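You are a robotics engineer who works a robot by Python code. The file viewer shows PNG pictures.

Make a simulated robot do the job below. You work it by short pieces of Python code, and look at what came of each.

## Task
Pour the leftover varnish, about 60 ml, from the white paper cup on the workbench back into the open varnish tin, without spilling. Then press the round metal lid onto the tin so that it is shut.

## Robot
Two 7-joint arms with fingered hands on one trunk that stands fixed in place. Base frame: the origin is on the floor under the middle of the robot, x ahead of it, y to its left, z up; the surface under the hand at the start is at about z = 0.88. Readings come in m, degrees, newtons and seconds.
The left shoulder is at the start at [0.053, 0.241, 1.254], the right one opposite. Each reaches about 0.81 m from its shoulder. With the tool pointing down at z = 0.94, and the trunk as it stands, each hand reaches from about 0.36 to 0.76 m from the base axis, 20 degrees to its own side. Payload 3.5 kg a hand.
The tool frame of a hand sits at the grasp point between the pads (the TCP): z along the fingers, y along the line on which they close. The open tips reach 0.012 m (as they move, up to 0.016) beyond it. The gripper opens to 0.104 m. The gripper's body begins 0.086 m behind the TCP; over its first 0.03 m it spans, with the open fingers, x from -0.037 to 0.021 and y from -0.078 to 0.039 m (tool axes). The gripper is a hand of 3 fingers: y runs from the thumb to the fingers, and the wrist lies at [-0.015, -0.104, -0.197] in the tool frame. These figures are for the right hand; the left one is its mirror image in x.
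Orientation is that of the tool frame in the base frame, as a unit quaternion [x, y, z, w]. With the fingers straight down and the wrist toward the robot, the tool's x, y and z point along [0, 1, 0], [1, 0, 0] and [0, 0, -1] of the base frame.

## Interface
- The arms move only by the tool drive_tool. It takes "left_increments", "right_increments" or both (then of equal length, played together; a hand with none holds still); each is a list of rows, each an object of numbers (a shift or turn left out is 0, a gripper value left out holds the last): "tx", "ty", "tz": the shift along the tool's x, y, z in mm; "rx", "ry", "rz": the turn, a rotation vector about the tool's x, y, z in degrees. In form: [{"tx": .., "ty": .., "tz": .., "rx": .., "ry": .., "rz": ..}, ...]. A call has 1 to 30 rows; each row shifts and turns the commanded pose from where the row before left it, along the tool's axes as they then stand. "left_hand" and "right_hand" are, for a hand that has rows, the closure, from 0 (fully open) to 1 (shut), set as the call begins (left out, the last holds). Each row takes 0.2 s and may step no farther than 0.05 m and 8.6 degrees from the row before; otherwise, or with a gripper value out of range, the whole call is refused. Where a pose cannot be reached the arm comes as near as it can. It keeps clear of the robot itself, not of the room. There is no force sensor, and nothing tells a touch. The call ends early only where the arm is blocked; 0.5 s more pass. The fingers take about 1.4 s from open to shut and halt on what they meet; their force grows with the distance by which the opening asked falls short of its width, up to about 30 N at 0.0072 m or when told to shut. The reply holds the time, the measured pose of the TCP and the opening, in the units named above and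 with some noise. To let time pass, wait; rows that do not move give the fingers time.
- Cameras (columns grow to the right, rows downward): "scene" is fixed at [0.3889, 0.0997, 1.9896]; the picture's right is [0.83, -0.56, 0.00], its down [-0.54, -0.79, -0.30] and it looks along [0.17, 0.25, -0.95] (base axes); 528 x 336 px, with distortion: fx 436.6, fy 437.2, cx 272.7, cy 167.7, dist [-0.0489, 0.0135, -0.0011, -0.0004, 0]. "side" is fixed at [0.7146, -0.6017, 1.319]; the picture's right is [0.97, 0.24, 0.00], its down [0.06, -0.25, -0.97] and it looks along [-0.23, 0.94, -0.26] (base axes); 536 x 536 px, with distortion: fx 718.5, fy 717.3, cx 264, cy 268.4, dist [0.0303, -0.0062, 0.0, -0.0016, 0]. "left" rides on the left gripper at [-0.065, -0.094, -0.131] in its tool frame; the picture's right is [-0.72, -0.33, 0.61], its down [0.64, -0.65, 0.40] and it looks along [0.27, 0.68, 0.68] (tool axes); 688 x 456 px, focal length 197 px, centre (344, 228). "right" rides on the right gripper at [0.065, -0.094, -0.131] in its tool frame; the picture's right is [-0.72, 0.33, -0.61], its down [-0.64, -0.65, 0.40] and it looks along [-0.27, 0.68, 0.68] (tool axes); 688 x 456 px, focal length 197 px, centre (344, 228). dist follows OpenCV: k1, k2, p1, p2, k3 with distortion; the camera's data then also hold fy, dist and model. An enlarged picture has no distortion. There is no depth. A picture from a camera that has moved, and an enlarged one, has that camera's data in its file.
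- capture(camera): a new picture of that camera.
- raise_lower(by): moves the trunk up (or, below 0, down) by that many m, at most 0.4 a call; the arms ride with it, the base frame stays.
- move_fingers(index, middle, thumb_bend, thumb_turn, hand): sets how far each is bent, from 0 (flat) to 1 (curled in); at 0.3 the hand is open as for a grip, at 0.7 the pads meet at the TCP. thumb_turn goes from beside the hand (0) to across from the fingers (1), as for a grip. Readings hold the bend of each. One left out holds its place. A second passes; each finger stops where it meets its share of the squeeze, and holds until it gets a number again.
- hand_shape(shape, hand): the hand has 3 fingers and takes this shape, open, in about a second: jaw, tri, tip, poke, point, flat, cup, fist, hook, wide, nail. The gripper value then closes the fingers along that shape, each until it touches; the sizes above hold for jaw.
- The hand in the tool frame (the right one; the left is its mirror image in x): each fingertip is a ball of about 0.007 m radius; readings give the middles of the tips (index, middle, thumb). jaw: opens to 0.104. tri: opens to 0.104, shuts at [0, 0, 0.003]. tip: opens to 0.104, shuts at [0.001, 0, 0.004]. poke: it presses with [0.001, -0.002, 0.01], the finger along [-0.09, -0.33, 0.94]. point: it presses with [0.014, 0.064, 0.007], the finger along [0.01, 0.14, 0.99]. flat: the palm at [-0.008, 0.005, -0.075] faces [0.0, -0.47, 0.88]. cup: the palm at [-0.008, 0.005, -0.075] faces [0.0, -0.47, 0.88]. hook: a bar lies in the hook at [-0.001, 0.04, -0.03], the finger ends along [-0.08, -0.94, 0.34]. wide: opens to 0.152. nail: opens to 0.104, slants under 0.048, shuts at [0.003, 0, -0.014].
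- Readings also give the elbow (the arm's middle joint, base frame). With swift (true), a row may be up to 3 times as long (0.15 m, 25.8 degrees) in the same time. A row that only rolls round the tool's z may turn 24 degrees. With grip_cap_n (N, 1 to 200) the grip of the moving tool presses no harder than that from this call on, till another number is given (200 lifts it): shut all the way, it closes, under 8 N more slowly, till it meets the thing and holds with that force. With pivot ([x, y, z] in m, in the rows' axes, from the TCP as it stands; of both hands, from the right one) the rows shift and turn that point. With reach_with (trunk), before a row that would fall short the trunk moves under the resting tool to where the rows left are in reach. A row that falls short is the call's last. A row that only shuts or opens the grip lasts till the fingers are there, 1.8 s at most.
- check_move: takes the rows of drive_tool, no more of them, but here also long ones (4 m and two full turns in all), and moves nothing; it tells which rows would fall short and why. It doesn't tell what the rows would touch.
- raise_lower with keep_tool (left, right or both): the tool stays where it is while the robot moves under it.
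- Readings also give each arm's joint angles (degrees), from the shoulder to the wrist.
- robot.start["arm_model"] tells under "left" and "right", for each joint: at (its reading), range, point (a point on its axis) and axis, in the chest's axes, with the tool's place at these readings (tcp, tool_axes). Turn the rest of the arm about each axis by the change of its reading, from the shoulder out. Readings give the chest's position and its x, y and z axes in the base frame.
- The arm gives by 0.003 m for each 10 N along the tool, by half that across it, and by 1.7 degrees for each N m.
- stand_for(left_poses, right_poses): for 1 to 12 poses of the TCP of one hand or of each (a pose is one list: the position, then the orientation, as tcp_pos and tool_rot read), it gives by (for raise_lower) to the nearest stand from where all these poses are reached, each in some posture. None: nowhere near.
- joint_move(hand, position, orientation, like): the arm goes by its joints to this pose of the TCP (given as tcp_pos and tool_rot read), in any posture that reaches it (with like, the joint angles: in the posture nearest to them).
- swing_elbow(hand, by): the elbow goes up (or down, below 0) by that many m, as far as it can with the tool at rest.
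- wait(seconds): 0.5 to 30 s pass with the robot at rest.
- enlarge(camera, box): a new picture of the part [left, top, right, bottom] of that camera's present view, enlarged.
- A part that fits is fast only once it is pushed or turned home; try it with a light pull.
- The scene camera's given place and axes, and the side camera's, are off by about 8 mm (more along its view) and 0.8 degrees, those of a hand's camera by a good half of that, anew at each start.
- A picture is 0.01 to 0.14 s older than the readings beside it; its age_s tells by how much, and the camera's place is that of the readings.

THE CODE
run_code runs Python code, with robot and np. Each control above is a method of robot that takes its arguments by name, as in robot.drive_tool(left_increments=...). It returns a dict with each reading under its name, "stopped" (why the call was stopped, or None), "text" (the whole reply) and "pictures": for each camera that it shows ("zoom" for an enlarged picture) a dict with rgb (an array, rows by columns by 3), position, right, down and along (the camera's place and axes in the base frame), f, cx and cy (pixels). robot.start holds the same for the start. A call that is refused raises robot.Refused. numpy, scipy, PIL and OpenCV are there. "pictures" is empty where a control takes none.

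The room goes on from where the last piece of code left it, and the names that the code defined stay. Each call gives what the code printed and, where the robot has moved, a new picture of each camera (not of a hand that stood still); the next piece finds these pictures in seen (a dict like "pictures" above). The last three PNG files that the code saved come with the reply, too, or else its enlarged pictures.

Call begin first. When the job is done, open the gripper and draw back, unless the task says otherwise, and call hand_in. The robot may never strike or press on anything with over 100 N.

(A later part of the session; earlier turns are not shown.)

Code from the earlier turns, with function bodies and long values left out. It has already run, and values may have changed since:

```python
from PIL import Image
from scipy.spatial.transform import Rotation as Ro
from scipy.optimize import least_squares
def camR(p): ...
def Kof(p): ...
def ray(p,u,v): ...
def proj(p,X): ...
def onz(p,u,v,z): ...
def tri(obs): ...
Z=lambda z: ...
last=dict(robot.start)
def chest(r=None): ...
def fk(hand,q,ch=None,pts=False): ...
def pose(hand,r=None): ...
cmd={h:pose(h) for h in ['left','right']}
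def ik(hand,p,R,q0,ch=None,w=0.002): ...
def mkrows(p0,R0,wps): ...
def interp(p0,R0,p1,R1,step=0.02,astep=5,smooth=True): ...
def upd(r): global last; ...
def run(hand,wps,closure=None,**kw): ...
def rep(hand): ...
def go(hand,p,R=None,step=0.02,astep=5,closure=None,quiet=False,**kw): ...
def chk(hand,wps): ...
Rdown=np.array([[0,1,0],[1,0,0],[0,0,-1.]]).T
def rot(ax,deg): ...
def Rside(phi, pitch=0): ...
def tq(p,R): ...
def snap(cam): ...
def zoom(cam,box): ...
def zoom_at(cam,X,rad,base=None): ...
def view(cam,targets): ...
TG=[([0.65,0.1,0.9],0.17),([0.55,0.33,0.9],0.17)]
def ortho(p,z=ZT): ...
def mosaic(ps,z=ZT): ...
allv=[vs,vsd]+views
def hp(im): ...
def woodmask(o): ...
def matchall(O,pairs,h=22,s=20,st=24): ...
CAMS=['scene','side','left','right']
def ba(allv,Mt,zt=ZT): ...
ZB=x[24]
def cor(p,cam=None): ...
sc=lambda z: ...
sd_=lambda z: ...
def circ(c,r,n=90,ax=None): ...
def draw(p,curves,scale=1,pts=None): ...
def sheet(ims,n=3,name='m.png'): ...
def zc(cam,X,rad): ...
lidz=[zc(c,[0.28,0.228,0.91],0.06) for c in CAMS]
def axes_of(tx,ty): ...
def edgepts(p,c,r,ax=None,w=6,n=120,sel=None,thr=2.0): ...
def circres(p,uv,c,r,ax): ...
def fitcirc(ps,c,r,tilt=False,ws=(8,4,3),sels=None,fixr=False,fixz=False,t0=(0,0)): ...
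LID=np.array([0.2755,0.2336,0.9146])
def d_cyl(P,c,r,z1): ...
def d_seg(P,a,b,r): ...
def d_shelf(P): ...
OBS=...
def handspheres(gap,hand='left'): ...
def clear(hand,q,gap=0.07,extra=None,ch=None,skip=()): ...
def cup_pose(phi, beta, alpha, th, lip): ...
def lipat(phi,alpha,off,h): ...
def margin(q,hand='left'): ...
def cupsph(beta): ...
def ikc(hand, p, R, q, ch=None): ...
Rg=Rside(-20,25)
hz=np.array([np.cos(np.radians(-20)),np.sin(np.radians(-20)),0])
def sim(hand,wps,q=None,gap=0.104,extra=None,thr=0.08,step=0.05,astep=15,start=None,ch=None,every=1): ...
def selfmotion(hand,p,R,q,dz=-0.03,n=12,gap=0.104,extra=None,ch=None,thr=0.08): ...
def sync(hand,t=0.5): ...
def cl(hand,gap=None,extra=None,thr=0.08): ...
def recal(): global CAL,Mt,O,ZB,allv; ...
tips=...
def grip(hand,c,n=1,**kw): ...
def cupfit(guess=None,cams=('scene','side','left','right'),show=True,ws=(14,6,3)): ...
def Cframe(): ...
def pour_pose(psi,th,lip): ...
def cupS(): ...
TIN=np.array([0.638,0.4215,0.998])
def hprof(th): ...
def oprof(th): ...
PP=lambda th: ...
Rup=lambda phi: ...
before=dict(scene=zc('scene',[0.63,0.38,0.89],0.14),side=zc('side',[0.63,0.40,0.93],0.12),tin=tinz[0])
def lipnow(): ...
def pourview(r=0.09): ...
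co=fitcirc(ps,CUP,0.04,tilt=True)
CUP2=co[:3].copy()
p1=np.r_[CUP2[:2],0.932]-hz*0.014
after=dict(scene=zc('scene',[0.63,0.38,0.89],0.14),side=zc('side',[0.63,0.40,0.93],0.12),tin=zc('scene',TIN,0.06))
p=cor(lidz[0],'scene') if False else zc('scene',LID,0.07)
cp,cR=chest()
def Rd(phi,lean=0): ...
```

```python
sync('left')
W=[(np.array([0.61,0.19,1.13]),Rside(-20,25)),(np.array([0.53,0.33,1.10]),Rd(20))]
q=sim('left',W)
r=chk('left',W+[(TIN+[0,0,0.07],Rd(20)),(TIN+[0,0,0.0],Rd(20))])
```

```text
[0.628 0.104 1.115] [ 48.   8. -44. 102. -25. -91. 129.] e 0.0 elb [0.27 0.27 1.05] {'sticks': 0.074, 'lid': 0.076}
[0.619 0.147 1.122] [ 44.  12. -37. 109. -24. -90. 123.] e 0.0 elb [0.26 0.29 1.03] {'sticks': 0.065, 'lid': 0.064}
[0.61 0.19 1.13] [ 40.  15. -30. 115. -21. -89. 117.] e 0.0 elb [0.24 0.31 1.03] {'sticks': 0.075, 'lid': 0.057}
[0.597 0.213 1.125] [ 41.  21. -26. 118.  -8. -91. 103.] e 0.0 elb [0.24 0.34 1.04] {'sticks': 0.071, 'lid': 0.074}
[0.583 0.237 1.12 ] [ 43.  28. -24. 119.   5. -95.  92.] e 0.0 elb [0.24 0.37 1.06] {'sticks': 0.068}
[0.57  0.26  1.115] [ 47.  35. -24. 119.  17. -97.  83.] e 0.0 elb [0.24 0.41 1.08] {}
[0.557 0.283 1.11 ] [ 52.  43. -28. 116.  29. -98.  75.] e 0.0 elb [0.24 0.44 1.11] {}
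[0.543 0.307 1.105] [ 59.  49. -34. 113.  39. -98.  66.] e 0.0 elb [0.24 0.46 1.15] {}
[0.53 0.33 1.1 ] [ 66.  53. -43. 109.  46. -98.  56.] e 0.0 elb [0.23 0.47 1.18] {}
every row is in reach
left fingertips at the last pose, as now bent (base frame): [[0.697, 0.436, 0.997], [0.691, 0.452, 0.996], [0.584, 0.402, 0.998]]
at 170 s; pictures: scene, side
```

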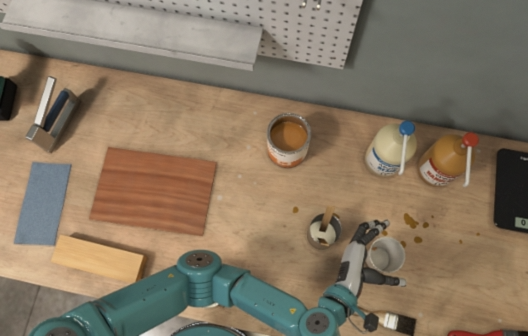

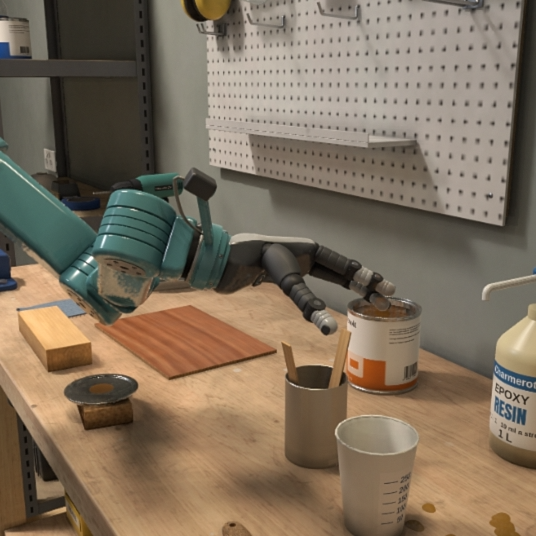

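```python
for w in W: go('left',*w,step=0.025,astep=6);cl('left')
upd(robot.wait(seconds=0.5));view('left',TG)
tl=[zc('left',TIN,0.06)]
go('left',[0.56,0.45,1.06],Rd(20),step=0.02);cl('left');upd(robot.wait(seconds=0.5));view('left',TG);tl.append(zc('left',TIN,0.06))
go('left',[0.48,0.38,0.99],Rd(20),step=0.02);cl('left');upd(robot.wait(seconds=0.5));view('left',TG);tl.append(zc('left',TIN,0.06))
tl.append(zc('side',TIN,0.06))
sheet([draw(p,[circ(TIN,0.0535,40),circ(TIN,0.045,40)]) for p in tl],2)
```

```text
left t 173.8 pos [0.6142 0.1913 1.1351] err mm [4.2 1.3 5.1] rot err [ 0.02  0.3  -0.09] gap 0.0967 q [47.6, 24.2, -39.9, 113.8, -13.3, -91.8, 127.9] elbow [0.2604, 0.3502, 1.0604]
{'sticks': 0.079}
left t 178.3 pos [0.5324 0.3298 1.1018] err mm [ 2.4 -0.2  1.8] rot err [-0.22  0.29  0.04] gap 0.0967 q [63.7, 51.2, -38.6, 108.6, 44.6, -100.4, 53.6] elbow [0.2378, 0.4622, 1.1687]
{}
left t 181.5 pos [0.562  0.4506 1.0631] err mm [2.  0.6 3.1] rot err [-0.38  0.26  0.04] gap 0.0967 q [58.5, 59.5, -36.3, 90.6, 48.9, -80.8, 37.1] elbow [0.2021, 0.493, 1.1746]
{'tin': 0.053, 'shelf': 0.043}
left t 184.6 pos [0.4813 0.38   0.9927] err mm [1.3 0.  2.7] rot err [-0.38  0.26  0.04] gap 0.0967 q [39.9, 67.4, -37.0, 116.8, 42.0, -78.8, 59.9] elbow [0.1446, 0.5085, 1.1582]
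{'tin': 0.042}
at 185 s; pictures: scene, left, side, m.png
```

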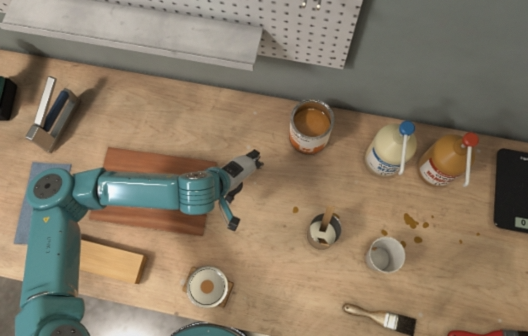

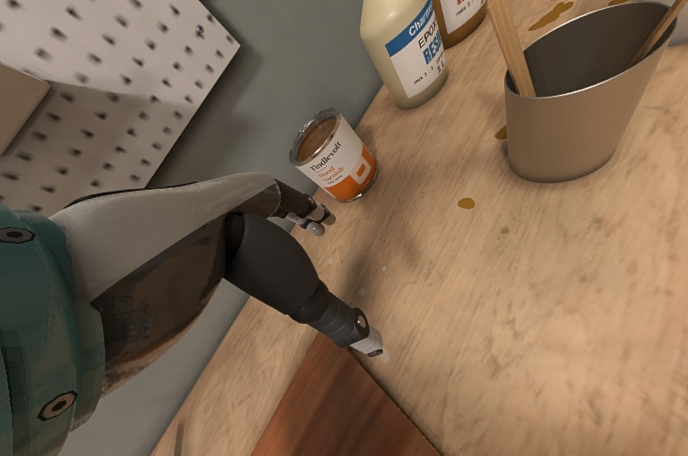

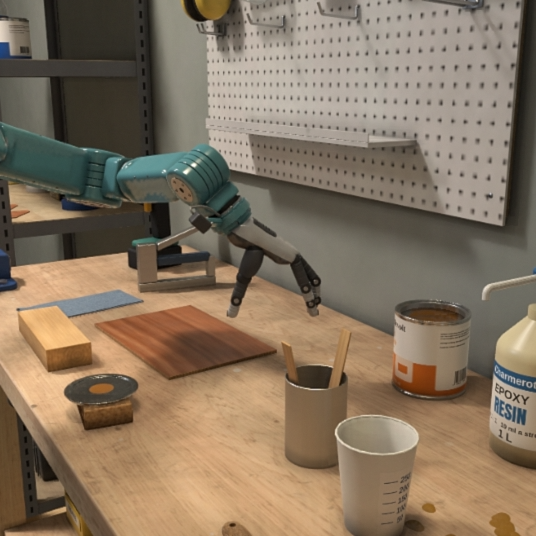

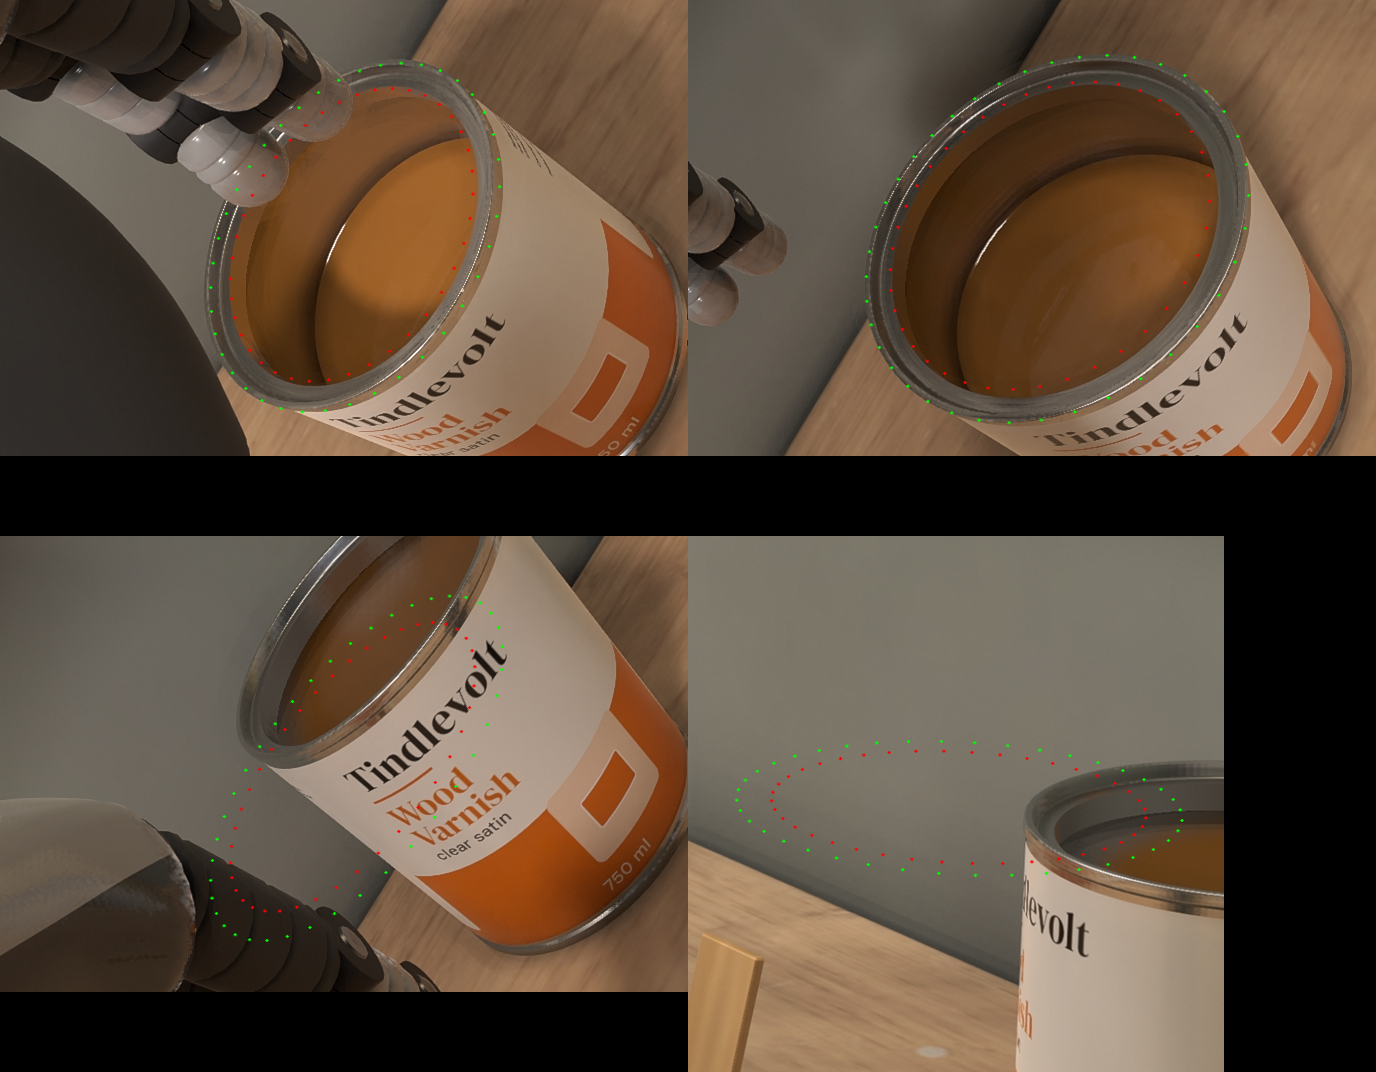

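```python
upd(robot.wait(seconds=2))
s=cor(snap('scene'));d=cor(snap('side'))
X,e=tri([(s,313,121),(d,432,312)]);print(X,e)
tz=[zc('scene',X,0.06),zc('side',X,0.065),zc('left',X,0.06),zc('right',X,0.06)]
to=fitcirc(tz,[X[0],X[1],0.998],0.0533,ws=(14,6,3))
print('moved',to[:3]-TIN)
wide=[zc('scene',[0.67,0.41,0.89],0.14),zc('side',[0.67,0.41,0.93],0.13)]
sheet([draw(tz[0],[circ(to[:3],to[3],40)]),draw(tz[1],[circ(to[:3],to[3],40)])]+[draw(p,[circ([TIN[0],TIN[1],ZB],0.0535,40)]) for p in wide],2)
# model clearance along the last move
L=handspheres(0.104)
print('min model clearance on last move',min((OBS['tin'](p+L[:,:3]@R.T)-L[:,3]).min() for p,R in interp(np.array([0.562,0.4506,1.063]),Rd(20),np.array([0.48,0.38,0.99]),Rd(20),0.003)))
```

```text
[0.7067 0.4157 0.9967] [0.0003, 0.0003]
c [0.7057 0.4185 0.9989] r 0.0521 tilt [0. 0.] n [112, 98, 108, 91] med mm 0.3
moved [ 0.0677 -0.003   0.0009]
min model clearance on last move 0.013894026209000796
at 191 s; pictures: scene, side, m.png
```

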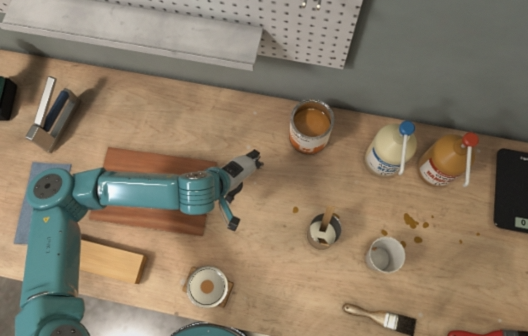

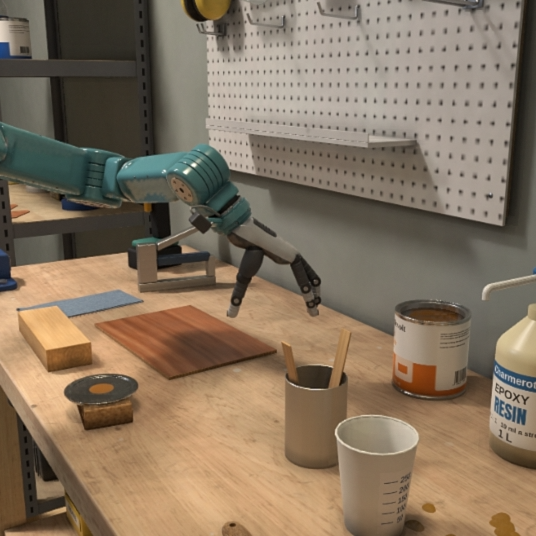

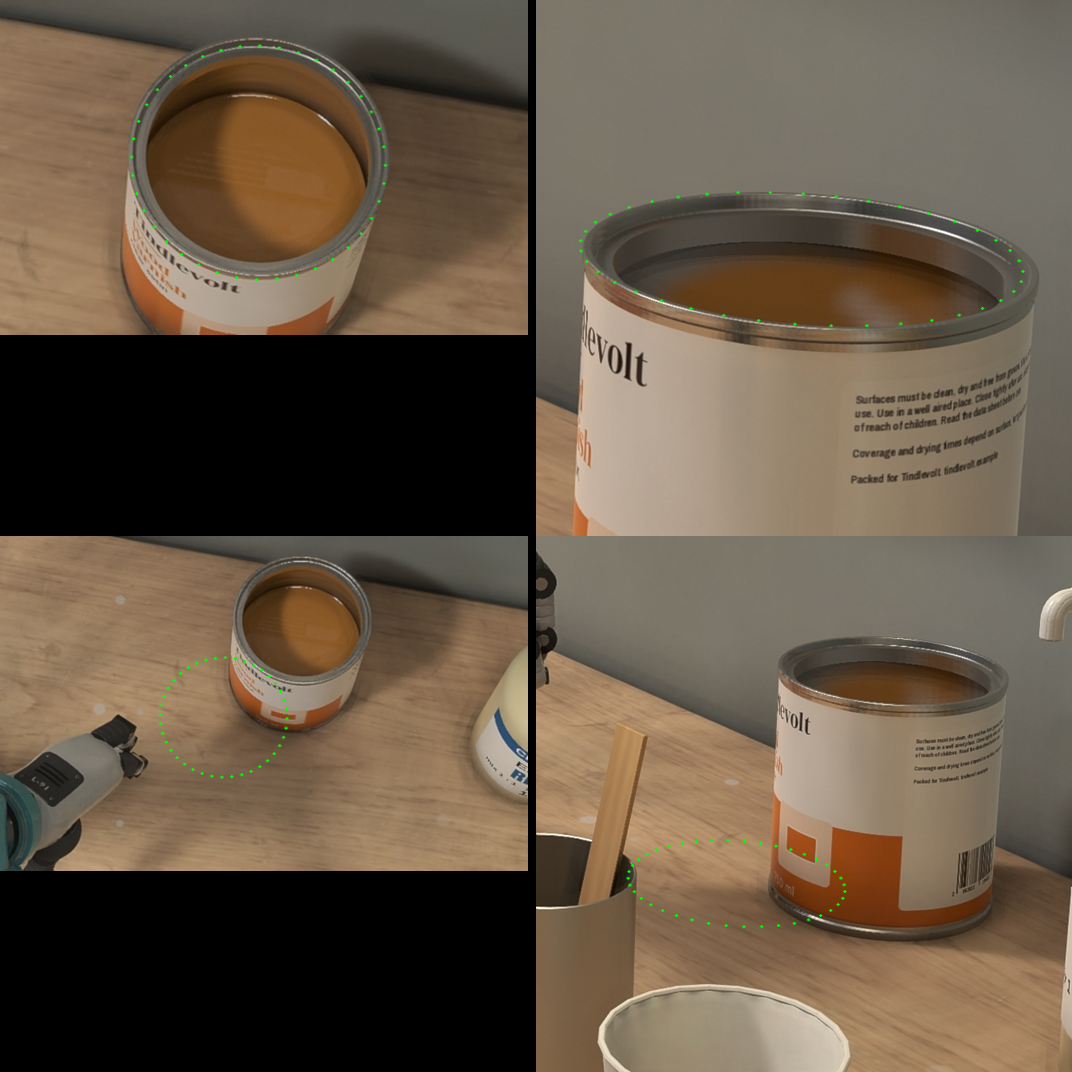

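```python
TIN0=TIN.copy();TIN=np.array([0.7068,0.4175,0.998]);TIN1=TIN.copy()
print(last['chest position'],last['chest axes'])
r=upd(robot.raise_lower(by=0.15));print(r['stopped'],last['chest position'],last['chest axes'],last['trunk travel left (down, up)'])
sync('left');cmd['right']=pose('right');rep('left');rep('right')
r=upd(robot.hand_shape(shape='wide',hand='left'));print(last['left_finger_gap'],last['left_fingertips'],last['left_bend'])
for c in (0.12,0.2,0.28,0.36):
    grip('left',c,n=3)
W=[(np.array([0.36,0.29,1.0]),Rd(30)),(LID+[0,0,0.05],Rd(30)),(LID,Rd(30))]
q=sim('left',W,thr=0.04)
r=chk('left',W)
```

```text
[0.0325, 0.0003, 1.2565] [[0.9959, 0.0, -0.0906], [0.0, 1.0, 0.0], [0.0906, 0.0, 0.9959]]
None [0.0083, 0.0003, 1.406] [[0.9997, 0.0, -0.0229], [0.0, 1.0, 0.0], [0.0229, 0.0, 0.9997]] [-0.5, 0.254]
left t 196.4 pos [0.4811 0.3799 1.1429] err mm [0. 0. 0.] rot err [0. 0. 0.] gap 0.0967 q [31.6, 56.6, -25.9, 111.3, 36.5, -84.3, 50.4] elbow [0.1382, 0.4844, 1.2641]
right t 196.4 pos [ 0.401  -0.3016  1.3471] err mm [0. 0. 0.] rot err [0. 0. 0.] gap 0.1036 q [66.0, 82.4, -37.2, 124.9, -87.0, 68.2, -166.6] elbow [0.0881, -0.5351, 1.4027]
0.1502 [[-0.0061, 0.0825, -0.014], [0.011, 0.083, -0.0129], [0.0003, -0.0832, -0.0145]] [0.15, 0.16, 0.0, 1.0]
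gap 0.1335 bend [0.22, 0.22, 0.0, 1.0] tips [[-0.0053, 0.0728, -0.007], [0.011, 0.0743, -0.0044], [0.0007, -0.0735, -0.0066]] None
gap 0.1235 bend [0.26, 0.26, 0.0, 0.99] tips [[-0.0054, 0.0678, -0.0008], [0.0105, 0.0678, -0.0022], [-0.0016, -0.0672, -0.0044]] None
gap 0.108 bend [0.3, 0.29, 0.35, 0.97] tips [[-0.0056, 0.0609, 0.002], [0.0112, 0.0621, 0.0037], [-0.0005, -0.0616, 0.0012]] None
gap 0.0969 bend [0.33, 0.33, 0.32, 0.97] tips [[-0.0063, 0.0536, 0.0048], [0.0116, 0.0552, 0.004], [0.0003, -0.0557, 0.0028]] None
[0.457 0.362 1.114] [ 27.  58. -29. 117.  32. -84.  59.] e 0.0 elb [0.12 0.49 1.26] {}
[0.433 0.344 1.086] [ 23.  58. -33. 121.  27. -84.  67.] e 0.0 elb [0.11 0.49 1.25] {}
[0.408 0.326 1.057] [ 19.  57. -36. 124.  20. -85.  74.] e 0.0 elb [0.1  0.48 1.24] {}
[0.384 0.308 1.029] [ 15.  55. -40. 126.  13. -86.  80.] e 0.0 elb [0.09 0.48 1.23] {}
[0.36 0.29 1.  ] [ 11.  52. -44. 126.   6. -88.  84.] e 0.0 elb [0.08 0.47 1.21] {}
[0.332 0.271 0.988] [  8.  50. -47. 129.   0. -90.  87.] e 0.0 elb [0.07 0.46 1.2 ] {}
[0.304 0.252 0.976] [  3.  47. -49. 131.  -6. -92.  89.] e 0.0 elb [0.05 0.45 1.19] {}
[0.276 0.234 0.965] [ -1.  44. -51. 132. -13. -94.  90.] e 0.0 elb [0.04 0.44 1.17] {'lid': 0.038}
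[0.276 0.234 0.94 ] [ -3.  43. -51. 127. -15. -89.  90.] e 0.0 elb [0.03 0.43 1.17] {'lid': 0.013}
[0.276 0.234 0.915] [ -5.  41. -50. 122. -18. -85.  91.] e 0.0 elb [0.02 0.42 1.16] {'table': 0.023, 'lid': -0.012}
every row is in reach
left fingertips at the last pose, as now bent (base frame): [[0.324, 0.255, 0.91], [0.317, 0.271, 0.911], [0.227, 0.206, 0.913]]
at 203 s; pictures: scene, right, left, side
```

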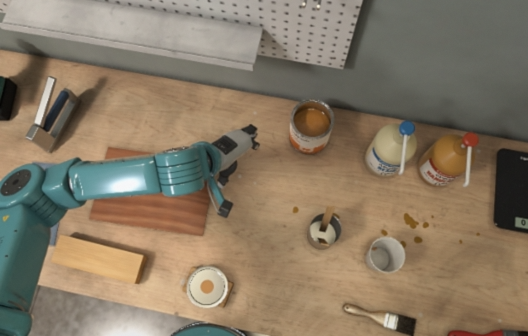

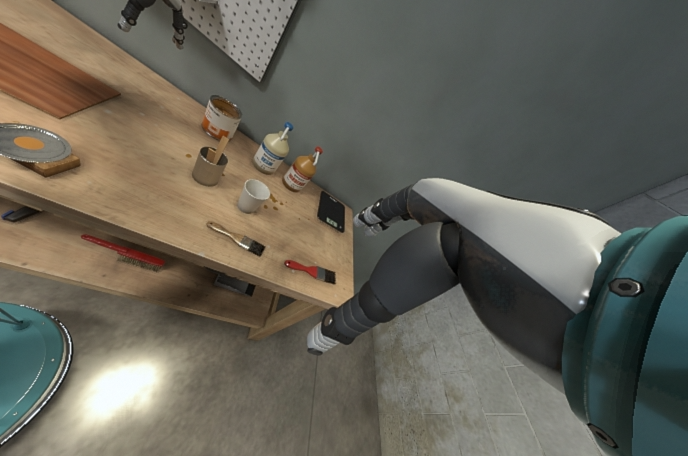

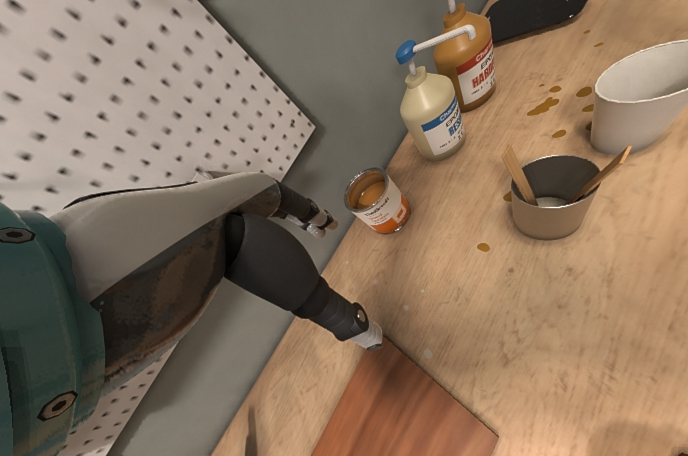

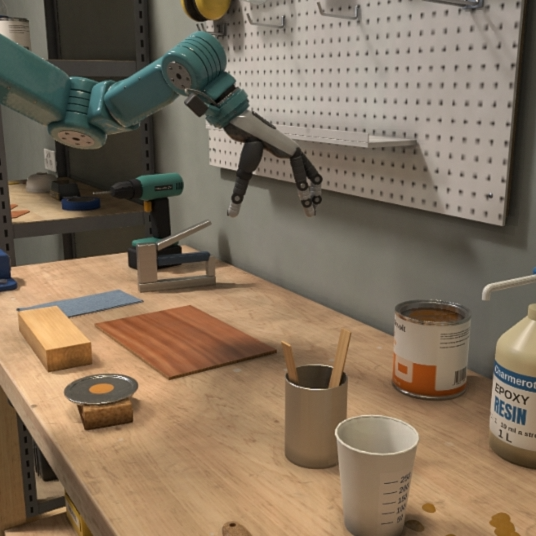

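```python
grip('left',0.25,n=3)
RL=Rd(33)
go('left',[0.36,0.29,1.0],RL,step=0.025);go('left',LID+[0,0,0.04],RL,step=0.015);sync('left');rep('left')
lz=[zc(c,LID,0.075) for c in CAMS]
ld=fitcirc(lz[1:],[0.2756,0.2337,0.9132],0.0161,ws=(8,3));lo=fitcirc(lz[1:],LID,0.049,ws=(8,3))
ld2=fitcirc(lz[2:3],ld[:3],0.0161,ws=(8,3),fixr=True);lo2=fitcirc(lz[2:3],lo[:3],0.049,ws=(8,3),fixr=True)
print(tips('left'))
sheet([draw(p,[circ(lo[:3],lo[3],40),tips('left')]) for p in lz],2)
```

```text
gap 0.1102 bend [0.28, 0.27, 0.38, 0.97] tips [[-0.007, 0.0615, 0.0021], [0.0109, 0.0639, 0.001], [0.0003, -0.0653, -0.0016]] None
left t 207.9 pos [0.3595 0.2902 1.0019] err mm [-0.5  0.2  1.9] rot err [ 0.01  0.26 -0.23] gap 0.11 q [6.7, 47.1, -37.1, 126.3, 3.5, -90.9, 80.7] elbow [0.0704, 0.4466, 1.1919]
left t 210.6 pos [0.2756 0.2328 0.9558] err mm [ 0.1 -0.8  1.2] rot err [ 0.01  0.26 -0.23] gap 0.11 q [-3.9, 41.2, -48.2, 129.9, -15.1, -93.7, 89.1] elbow [0.0252, 0.4209, 1.1631]
left t 211.1 pos [0.2758 0.2328 0.9558] err mm [0. 0. 0.] rot err [0. 0. 0.] gap 0.11 q [-3.8, 41.2, -48.2, 129.9, -15.0, -93.7, 89.1] elbow [0.0252, 0.4209, 1.1631]
c [0.2742 0.2371 0.9116] r 0.0163 tilt [0. 0.] n [120, 28, 120] med mm 0.15
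c [0.2747 0.2354 0.9136] r 0.0492 tilt [0. 0.] n [118, 63, 66] med mm 0.17
c [0.2715 0.2308 0.9213] r 0.0161 tilt [0. 0.] n [40] med mm 0.31
c [0.2745 0.2336 0.9127] r 0.049 tilt [0. 0.] n [59] med mm 0.31
[[0.3313 0.2602 0.9535]
 [0.3236 0.2766 0.9546]
 [0.2207 0.1977 0.9576]]
at 211 s; pictures: scene, left, side, m.png
```

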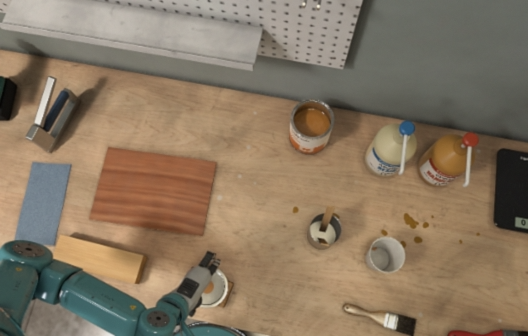

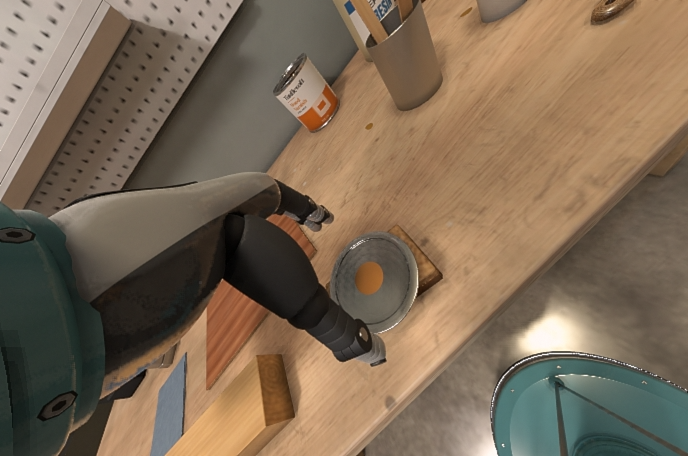

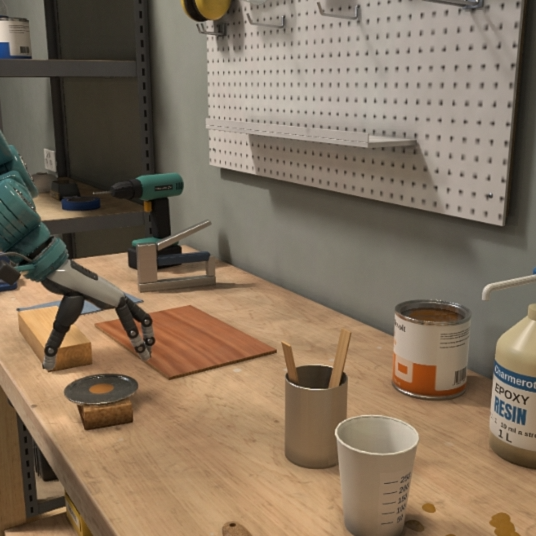

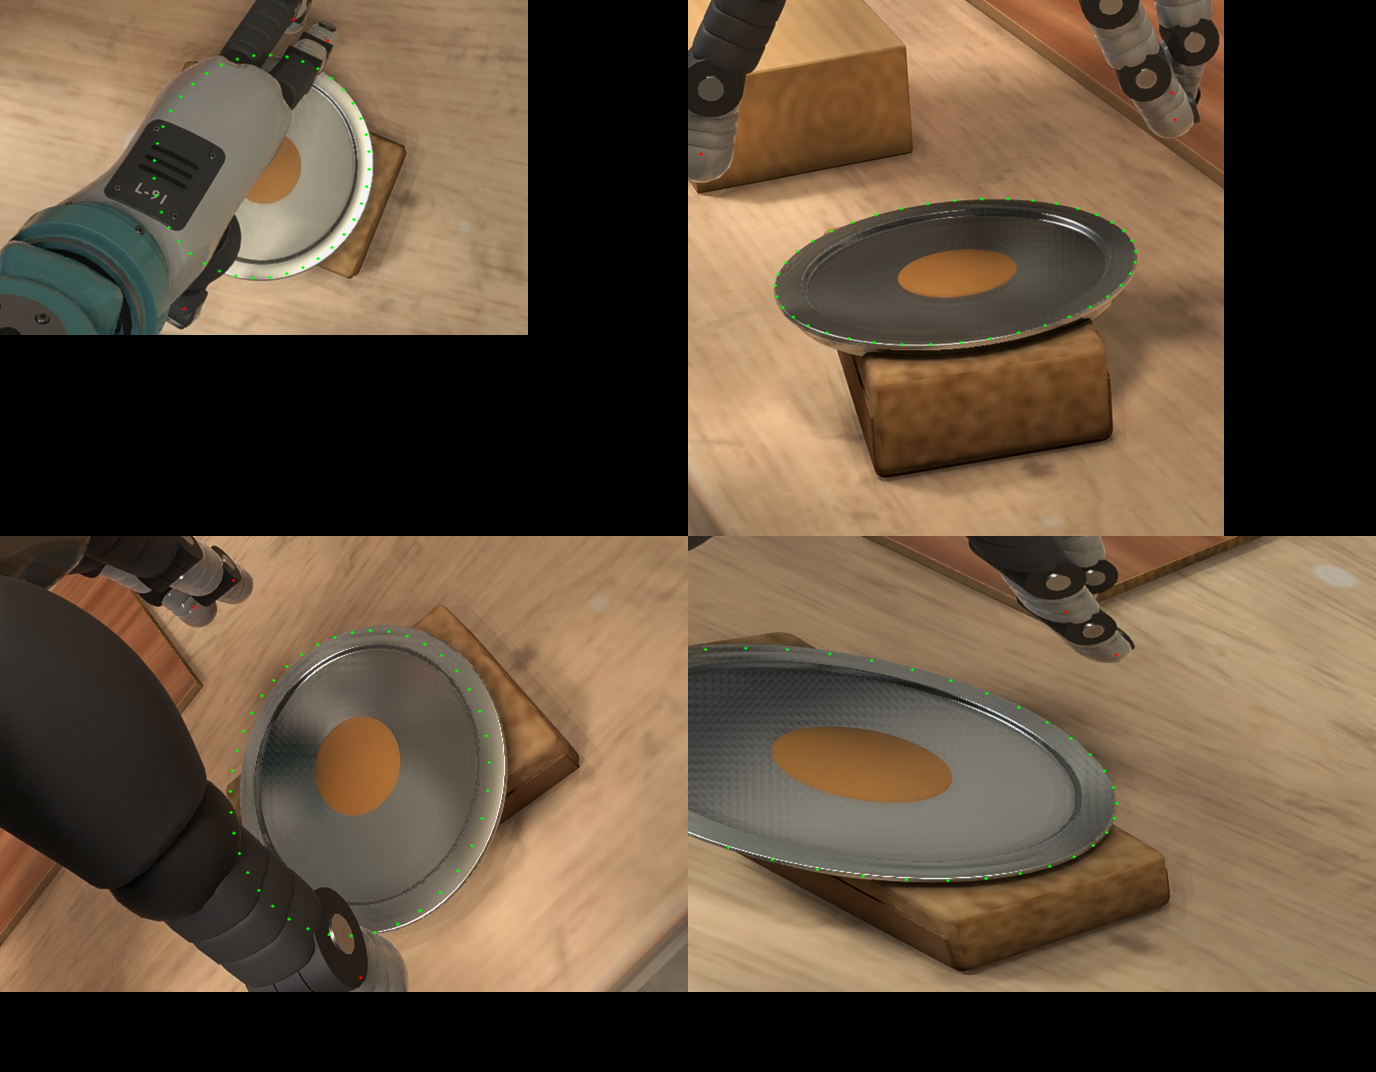

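```python
lo=fitcirc(lz[:2],LID,0.049,ws=(5,3),sels=[lambda X,uv:uv[0]>300,None])
lo2=fitcirc(lz[2:3],LID+[0.001,-0.002,0],0.049,ws=(8,4,3),fixr=True,fixz=True,sels=[lambda X,uv:uv[0]>390 or uv[1]<200])
dot=onz(lz[2],358,765.5-536,0.9132);print('dot by left',dot,'by side',onz(lz[1],957.5-688,273.5,0.9132))
sheet([draw(p,[circ(LID,0.049,40),circ(lo2[:3],0.049,40)]) for p in lz],2)
```

```text
c [0.2757 0.2334 0.9146] r 0.049 tilt [0. 0.] n [44, 117] med mm 0.07
c [0.2756 0.2304 0.9146] r 0.049 tilt [0. 0.] n [79] med mm 0.08
dot by left [0.2752 0.2295 0.9132] by side [0.2758 0.2329 0.9132]
at 211 s; pictures: m.png
```

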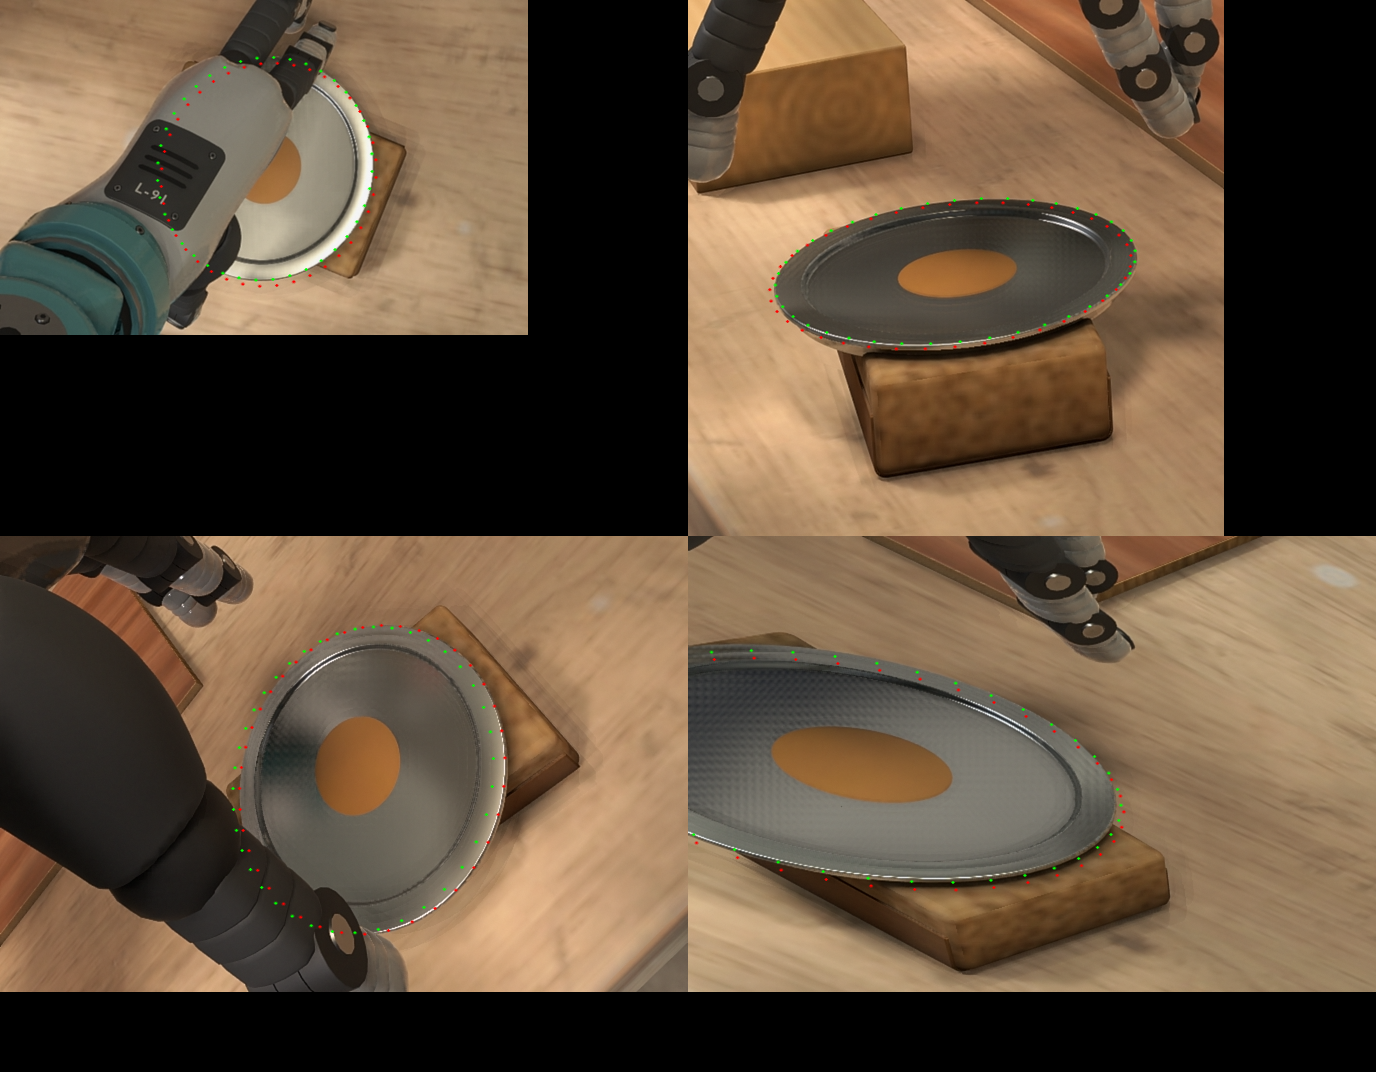

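```python
lo3=fitcirc(lz[2:3],lo2[:3],0.049,ws=(4,3),fixr=True,sels=[lambda X,uv:uv[0]>390 or uv[1]<200])
REF=[mosaic([cor(p) for p in allv[i]],ZB) for i in (0,2,3,4,8,10)]
def localise(cam,targets):
    b=snap(cam);v=[b]+[zoom_at(cam,X,r,b) for X,r in targets];v=[cor(p) for p in v]
    o=mosaic(v,ZB);M=matchall(REF+[o],[(i,len(REF)) for i in range(len(REF))],s=14)
    p=v[0];P=p['position'];D=np.c_[M[:,4:6],np.full(len(M),ZB)]-P;tp,tR=pose(cam)
    def f(x):
        Q=Ro.from_rotvec(x[3:]).as_matrix();Pn=tp+Q@(P-tp)+x[:3];w=D@Q.T
        return np.r_[((Pn+w*((ZB-Pn[2])/w[:,2])[:,None])[:,:2]-M[:,2:4]).ravel()/0.0005]
    s=least_squares(f,np.zeros(6),loss='cauchy',x_scale=0.001);sd=np.sqrt(np.diag(np.linalg.inv(s.jac.T@s.jac)))
    print('n',len(M),'true-minus-read TCP mm',s.x[:3]*1000,'deg',np.degrees(s.x[3:]),'sd',sd[:3]*1000,'med',np.median(abs(s.fun))*0.5)
    return s.x
dx=localise('left',[([0.38,0.2,0.88],0.12),([0.5,0.15,0.88],0.14),([0.48,0.32,0.88],0.12)])
```

```text
c [0.2757 0.2305 0.9144] r 0.049 tilt [0. 0.] n [79] med mm 0.09
n 786 true-minus-read TCP mm [0.2912 2.933  0.2012] deg [ 0.0203 -0.0059 -0.0475] sd [0.0944 0.0898 0.108 ] med 0.5070732235648856
at 211 s; pictures: 469_zoom.png, 470_zoom.png, 471_zoom.png
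```

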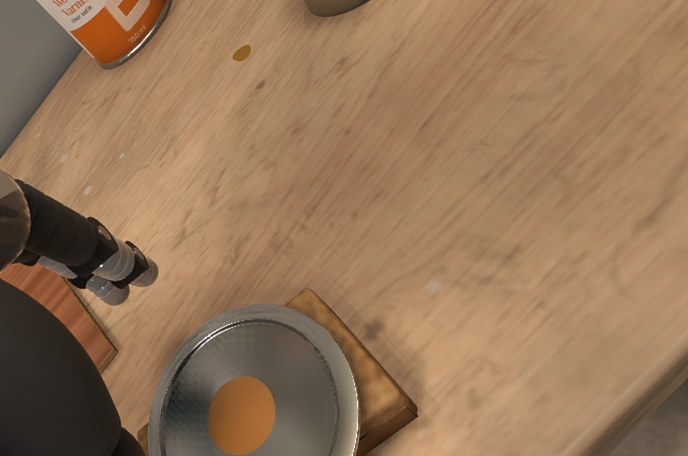

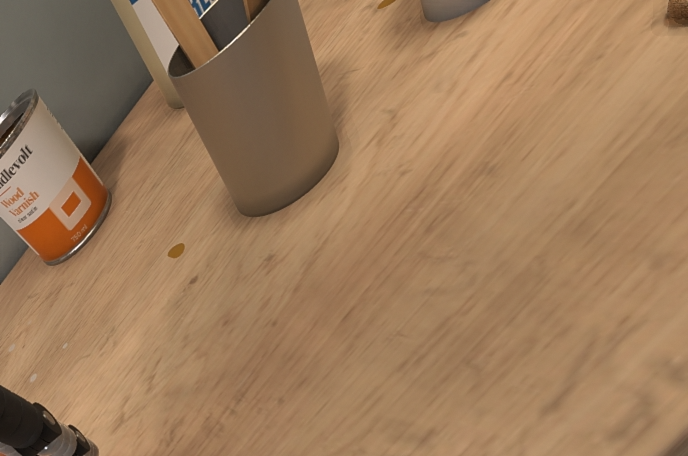

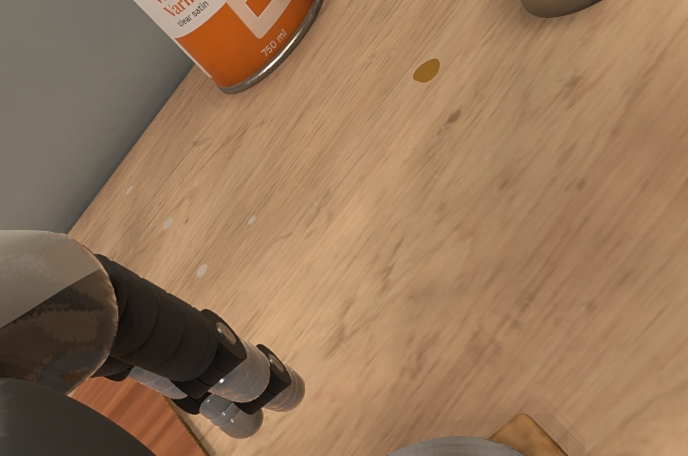

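```python
pl=np.array([0.2756,0.2305,0.9165])-RL[:,0]*0.002
go('left',pl+[0,0,0.015],RL,step=0.008)
def fine(hand,p,R=None,n=2,tol=0.0006):
    # nudge the command until the reading is at p
    for i in range(n):
        upd(robot.wait(seconds=0.5));pm_,Rm_=pose(hand);e=np.array(p)-pm_
        Q=np.eye(3) if R is None else R@Rm_.T
        if np.linalg.norm(e)<tol and np.degrees(Ro.from_matrix(Q).magnitude())<0.25:break
        run(hand,[(cmd[hand][0]+e,Q@cmd[hand][1])])
    upd(robot.wait(seconds=0.5));print('fine: off mm',(pose(hand)[0]-p)*1000)
fine('left',pl+[0,0,0.015],RL,n=1)
go('left',cmd['left'][0]+(pl-pose('left')[0]),step=0.004);fine('left',pl,RL,n=1);rep('left')
lz=[zc(c,LID,0.075) for c in CAMS]
print(tips('left'))
sheet([draw(p,[tips('left')+[0,0.003*(p['cam']!='left'),0]]) for p in lz],2)
```

```text
left t 212.5 pos [0.2759 0.2302 0.9306] err mm [-0.7893  1.3773 -0.9   ] rot err [0.01 0.26 0.28] gap 0.11 q [-3.5, 39.7, -50.0, 124.7, -16.6, -90.4, 91.3] elbow [0.0236, 0.4187, 1.1585]
fine: off mm [0.9107 0.0773 0.7   ]
left t 215.5 pos [0.2752 0.2271 0.9165] err mm [-1.3678 -0.268  -0.2   ] rot err [-0.2   0.11  0.31] gap 0.11 q [-4.2, 38.7, -50.8, 121.6, -18.5, -87.8, 92.4] elbow [0.022, 0.4112, 1.1543]
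fine: off mm [ 0.2107  0.3773 -0.6   ]
left t 217.2 pos [0.2769 0.2292 0.9159] err mm [-1.1571  0.1094 -0.7   ] rot err [-0.16 -0.3   0.33] gap 0.11 q [-4.1, 38.9, -50.5, 121.5, -18.2, -87.5, 92.3] elbow [0.0232, 0.4115, 1.155]
[[0.3323 0.2568 0.914 ]
 [0.3245 0.2732 0.9151]
 [0.222  0.1939 0.9173]]
at 217 s; pictures: scene, left, side, m.png
```

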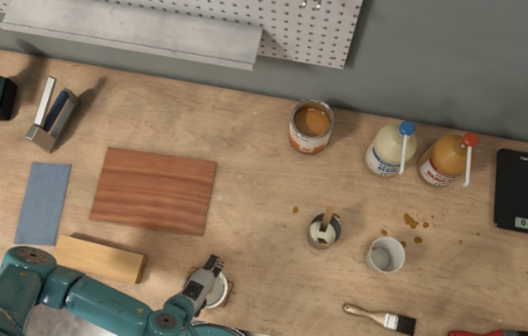

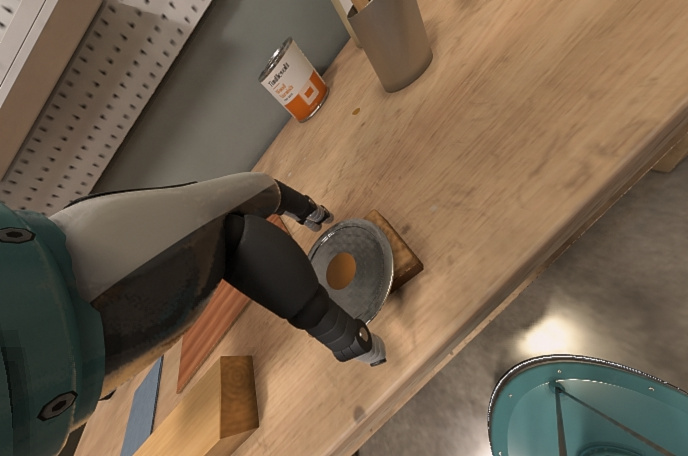

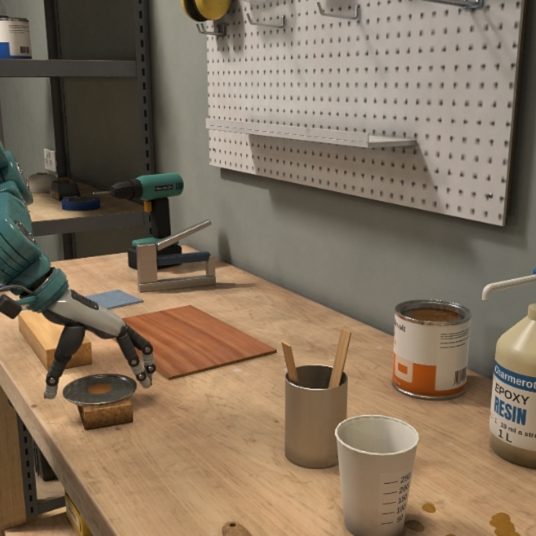

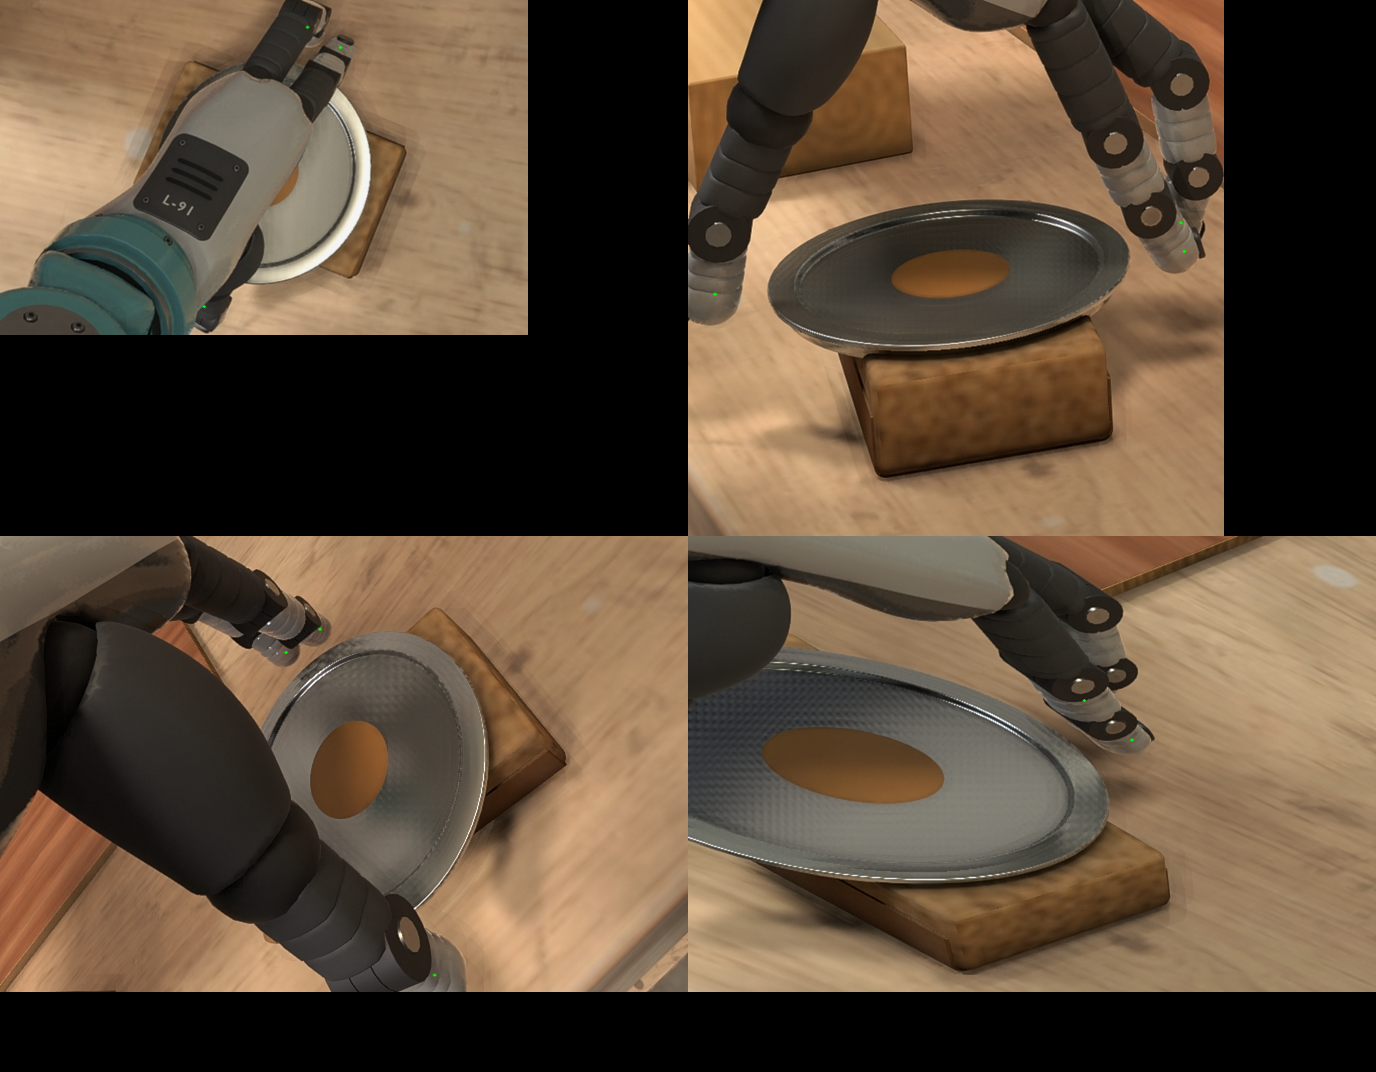

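```python
lo=fitcirc(lz[:2],LID-[0.0015,0.001,0],0.049,ws=(5,3),sels=[lambda X,uv:uv[0]>320,None])
run('left',[(cmd['left'][0]+np.array([-0.001,-0.0007,-0.0005]),cmd['left'][1])])
grip('left',0.30,n=2,grip_cap_n=6)
grip('left',1.0,grip_cap_n=6)
for i in range(2):
    upd(robot.wait(seconds=1));print(last['left_finger_gap'],last['left_fingertips'],last['left_bend'])
rep('left')
lz=[zc(c,LID,0.075) for c in CAMS]
lo=fitcirc(lz[:2],lo[:3],0.049,ws=(8,5,3),sels=[lambda X,uv:uv[0]>320,None],tilt=True)
print(tips('left'))
sheet([draw(p,[tips('left')+[0,0.003*(p['cam']!='left'),0]]) for p in lz],2)
```

```text
c [0.274  0.2327 0.9146] r 0.049 tilt [0. 0.] n [35, 117] med mm 0.1
gap 0.1081 bend [0.31, 0.29, 0.38, 0.97] tips [[-0.0056, 0.0574, 0.0032], [0.0107, 0.0612, 0.0024], [0.0002, -0.0573, 0.0008]] None
gap 0.0965 bend [0.32, 0.3, 0.36, 0.97] tips [[-0.0058, 0.0538, 0.0045], [0.0114, 0.06, 0.003], [-0.0001, -0.0591, 0.0006]] None
0.097 [[-0.0058, 0.0538, 0.0045], [0.0114, 0.06, 0.003], [-0.0001, -0.0591, 0.0006]] [0.32, 0.3, 0.35, 0.97]
0.097 [[-0.0058, 0.0538, 0.0045], [0.0114, 0.06, 0.003], [-0.0001, -0.0591, 0.0006]] [0.32, 0.3, 0.35, 0.97]
left t 221.0 pos [0.2767 0.2286 0.9175] err mm [-0.3571  0.2094  1.4   ] rot err [-0.22 -0.4   0.33] gap 0.097 q [-4.1, 38.8, -50.5, 121.8, -18.3, -87.7, 92.2] elbow [0.0232, 0.4115, 1.155]
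c [0.2722 0.232  0.9139] r 0.0487 tilt [0.48 1.15] n [38, 116] med mm 0.16
[[0.325  0.2531 0.9133]
 [0.3208 0.2709 0.9147]
 [0.2272 0.1963 0.9166]]
at 221 s; pictures: scene, left, side, m.png
```

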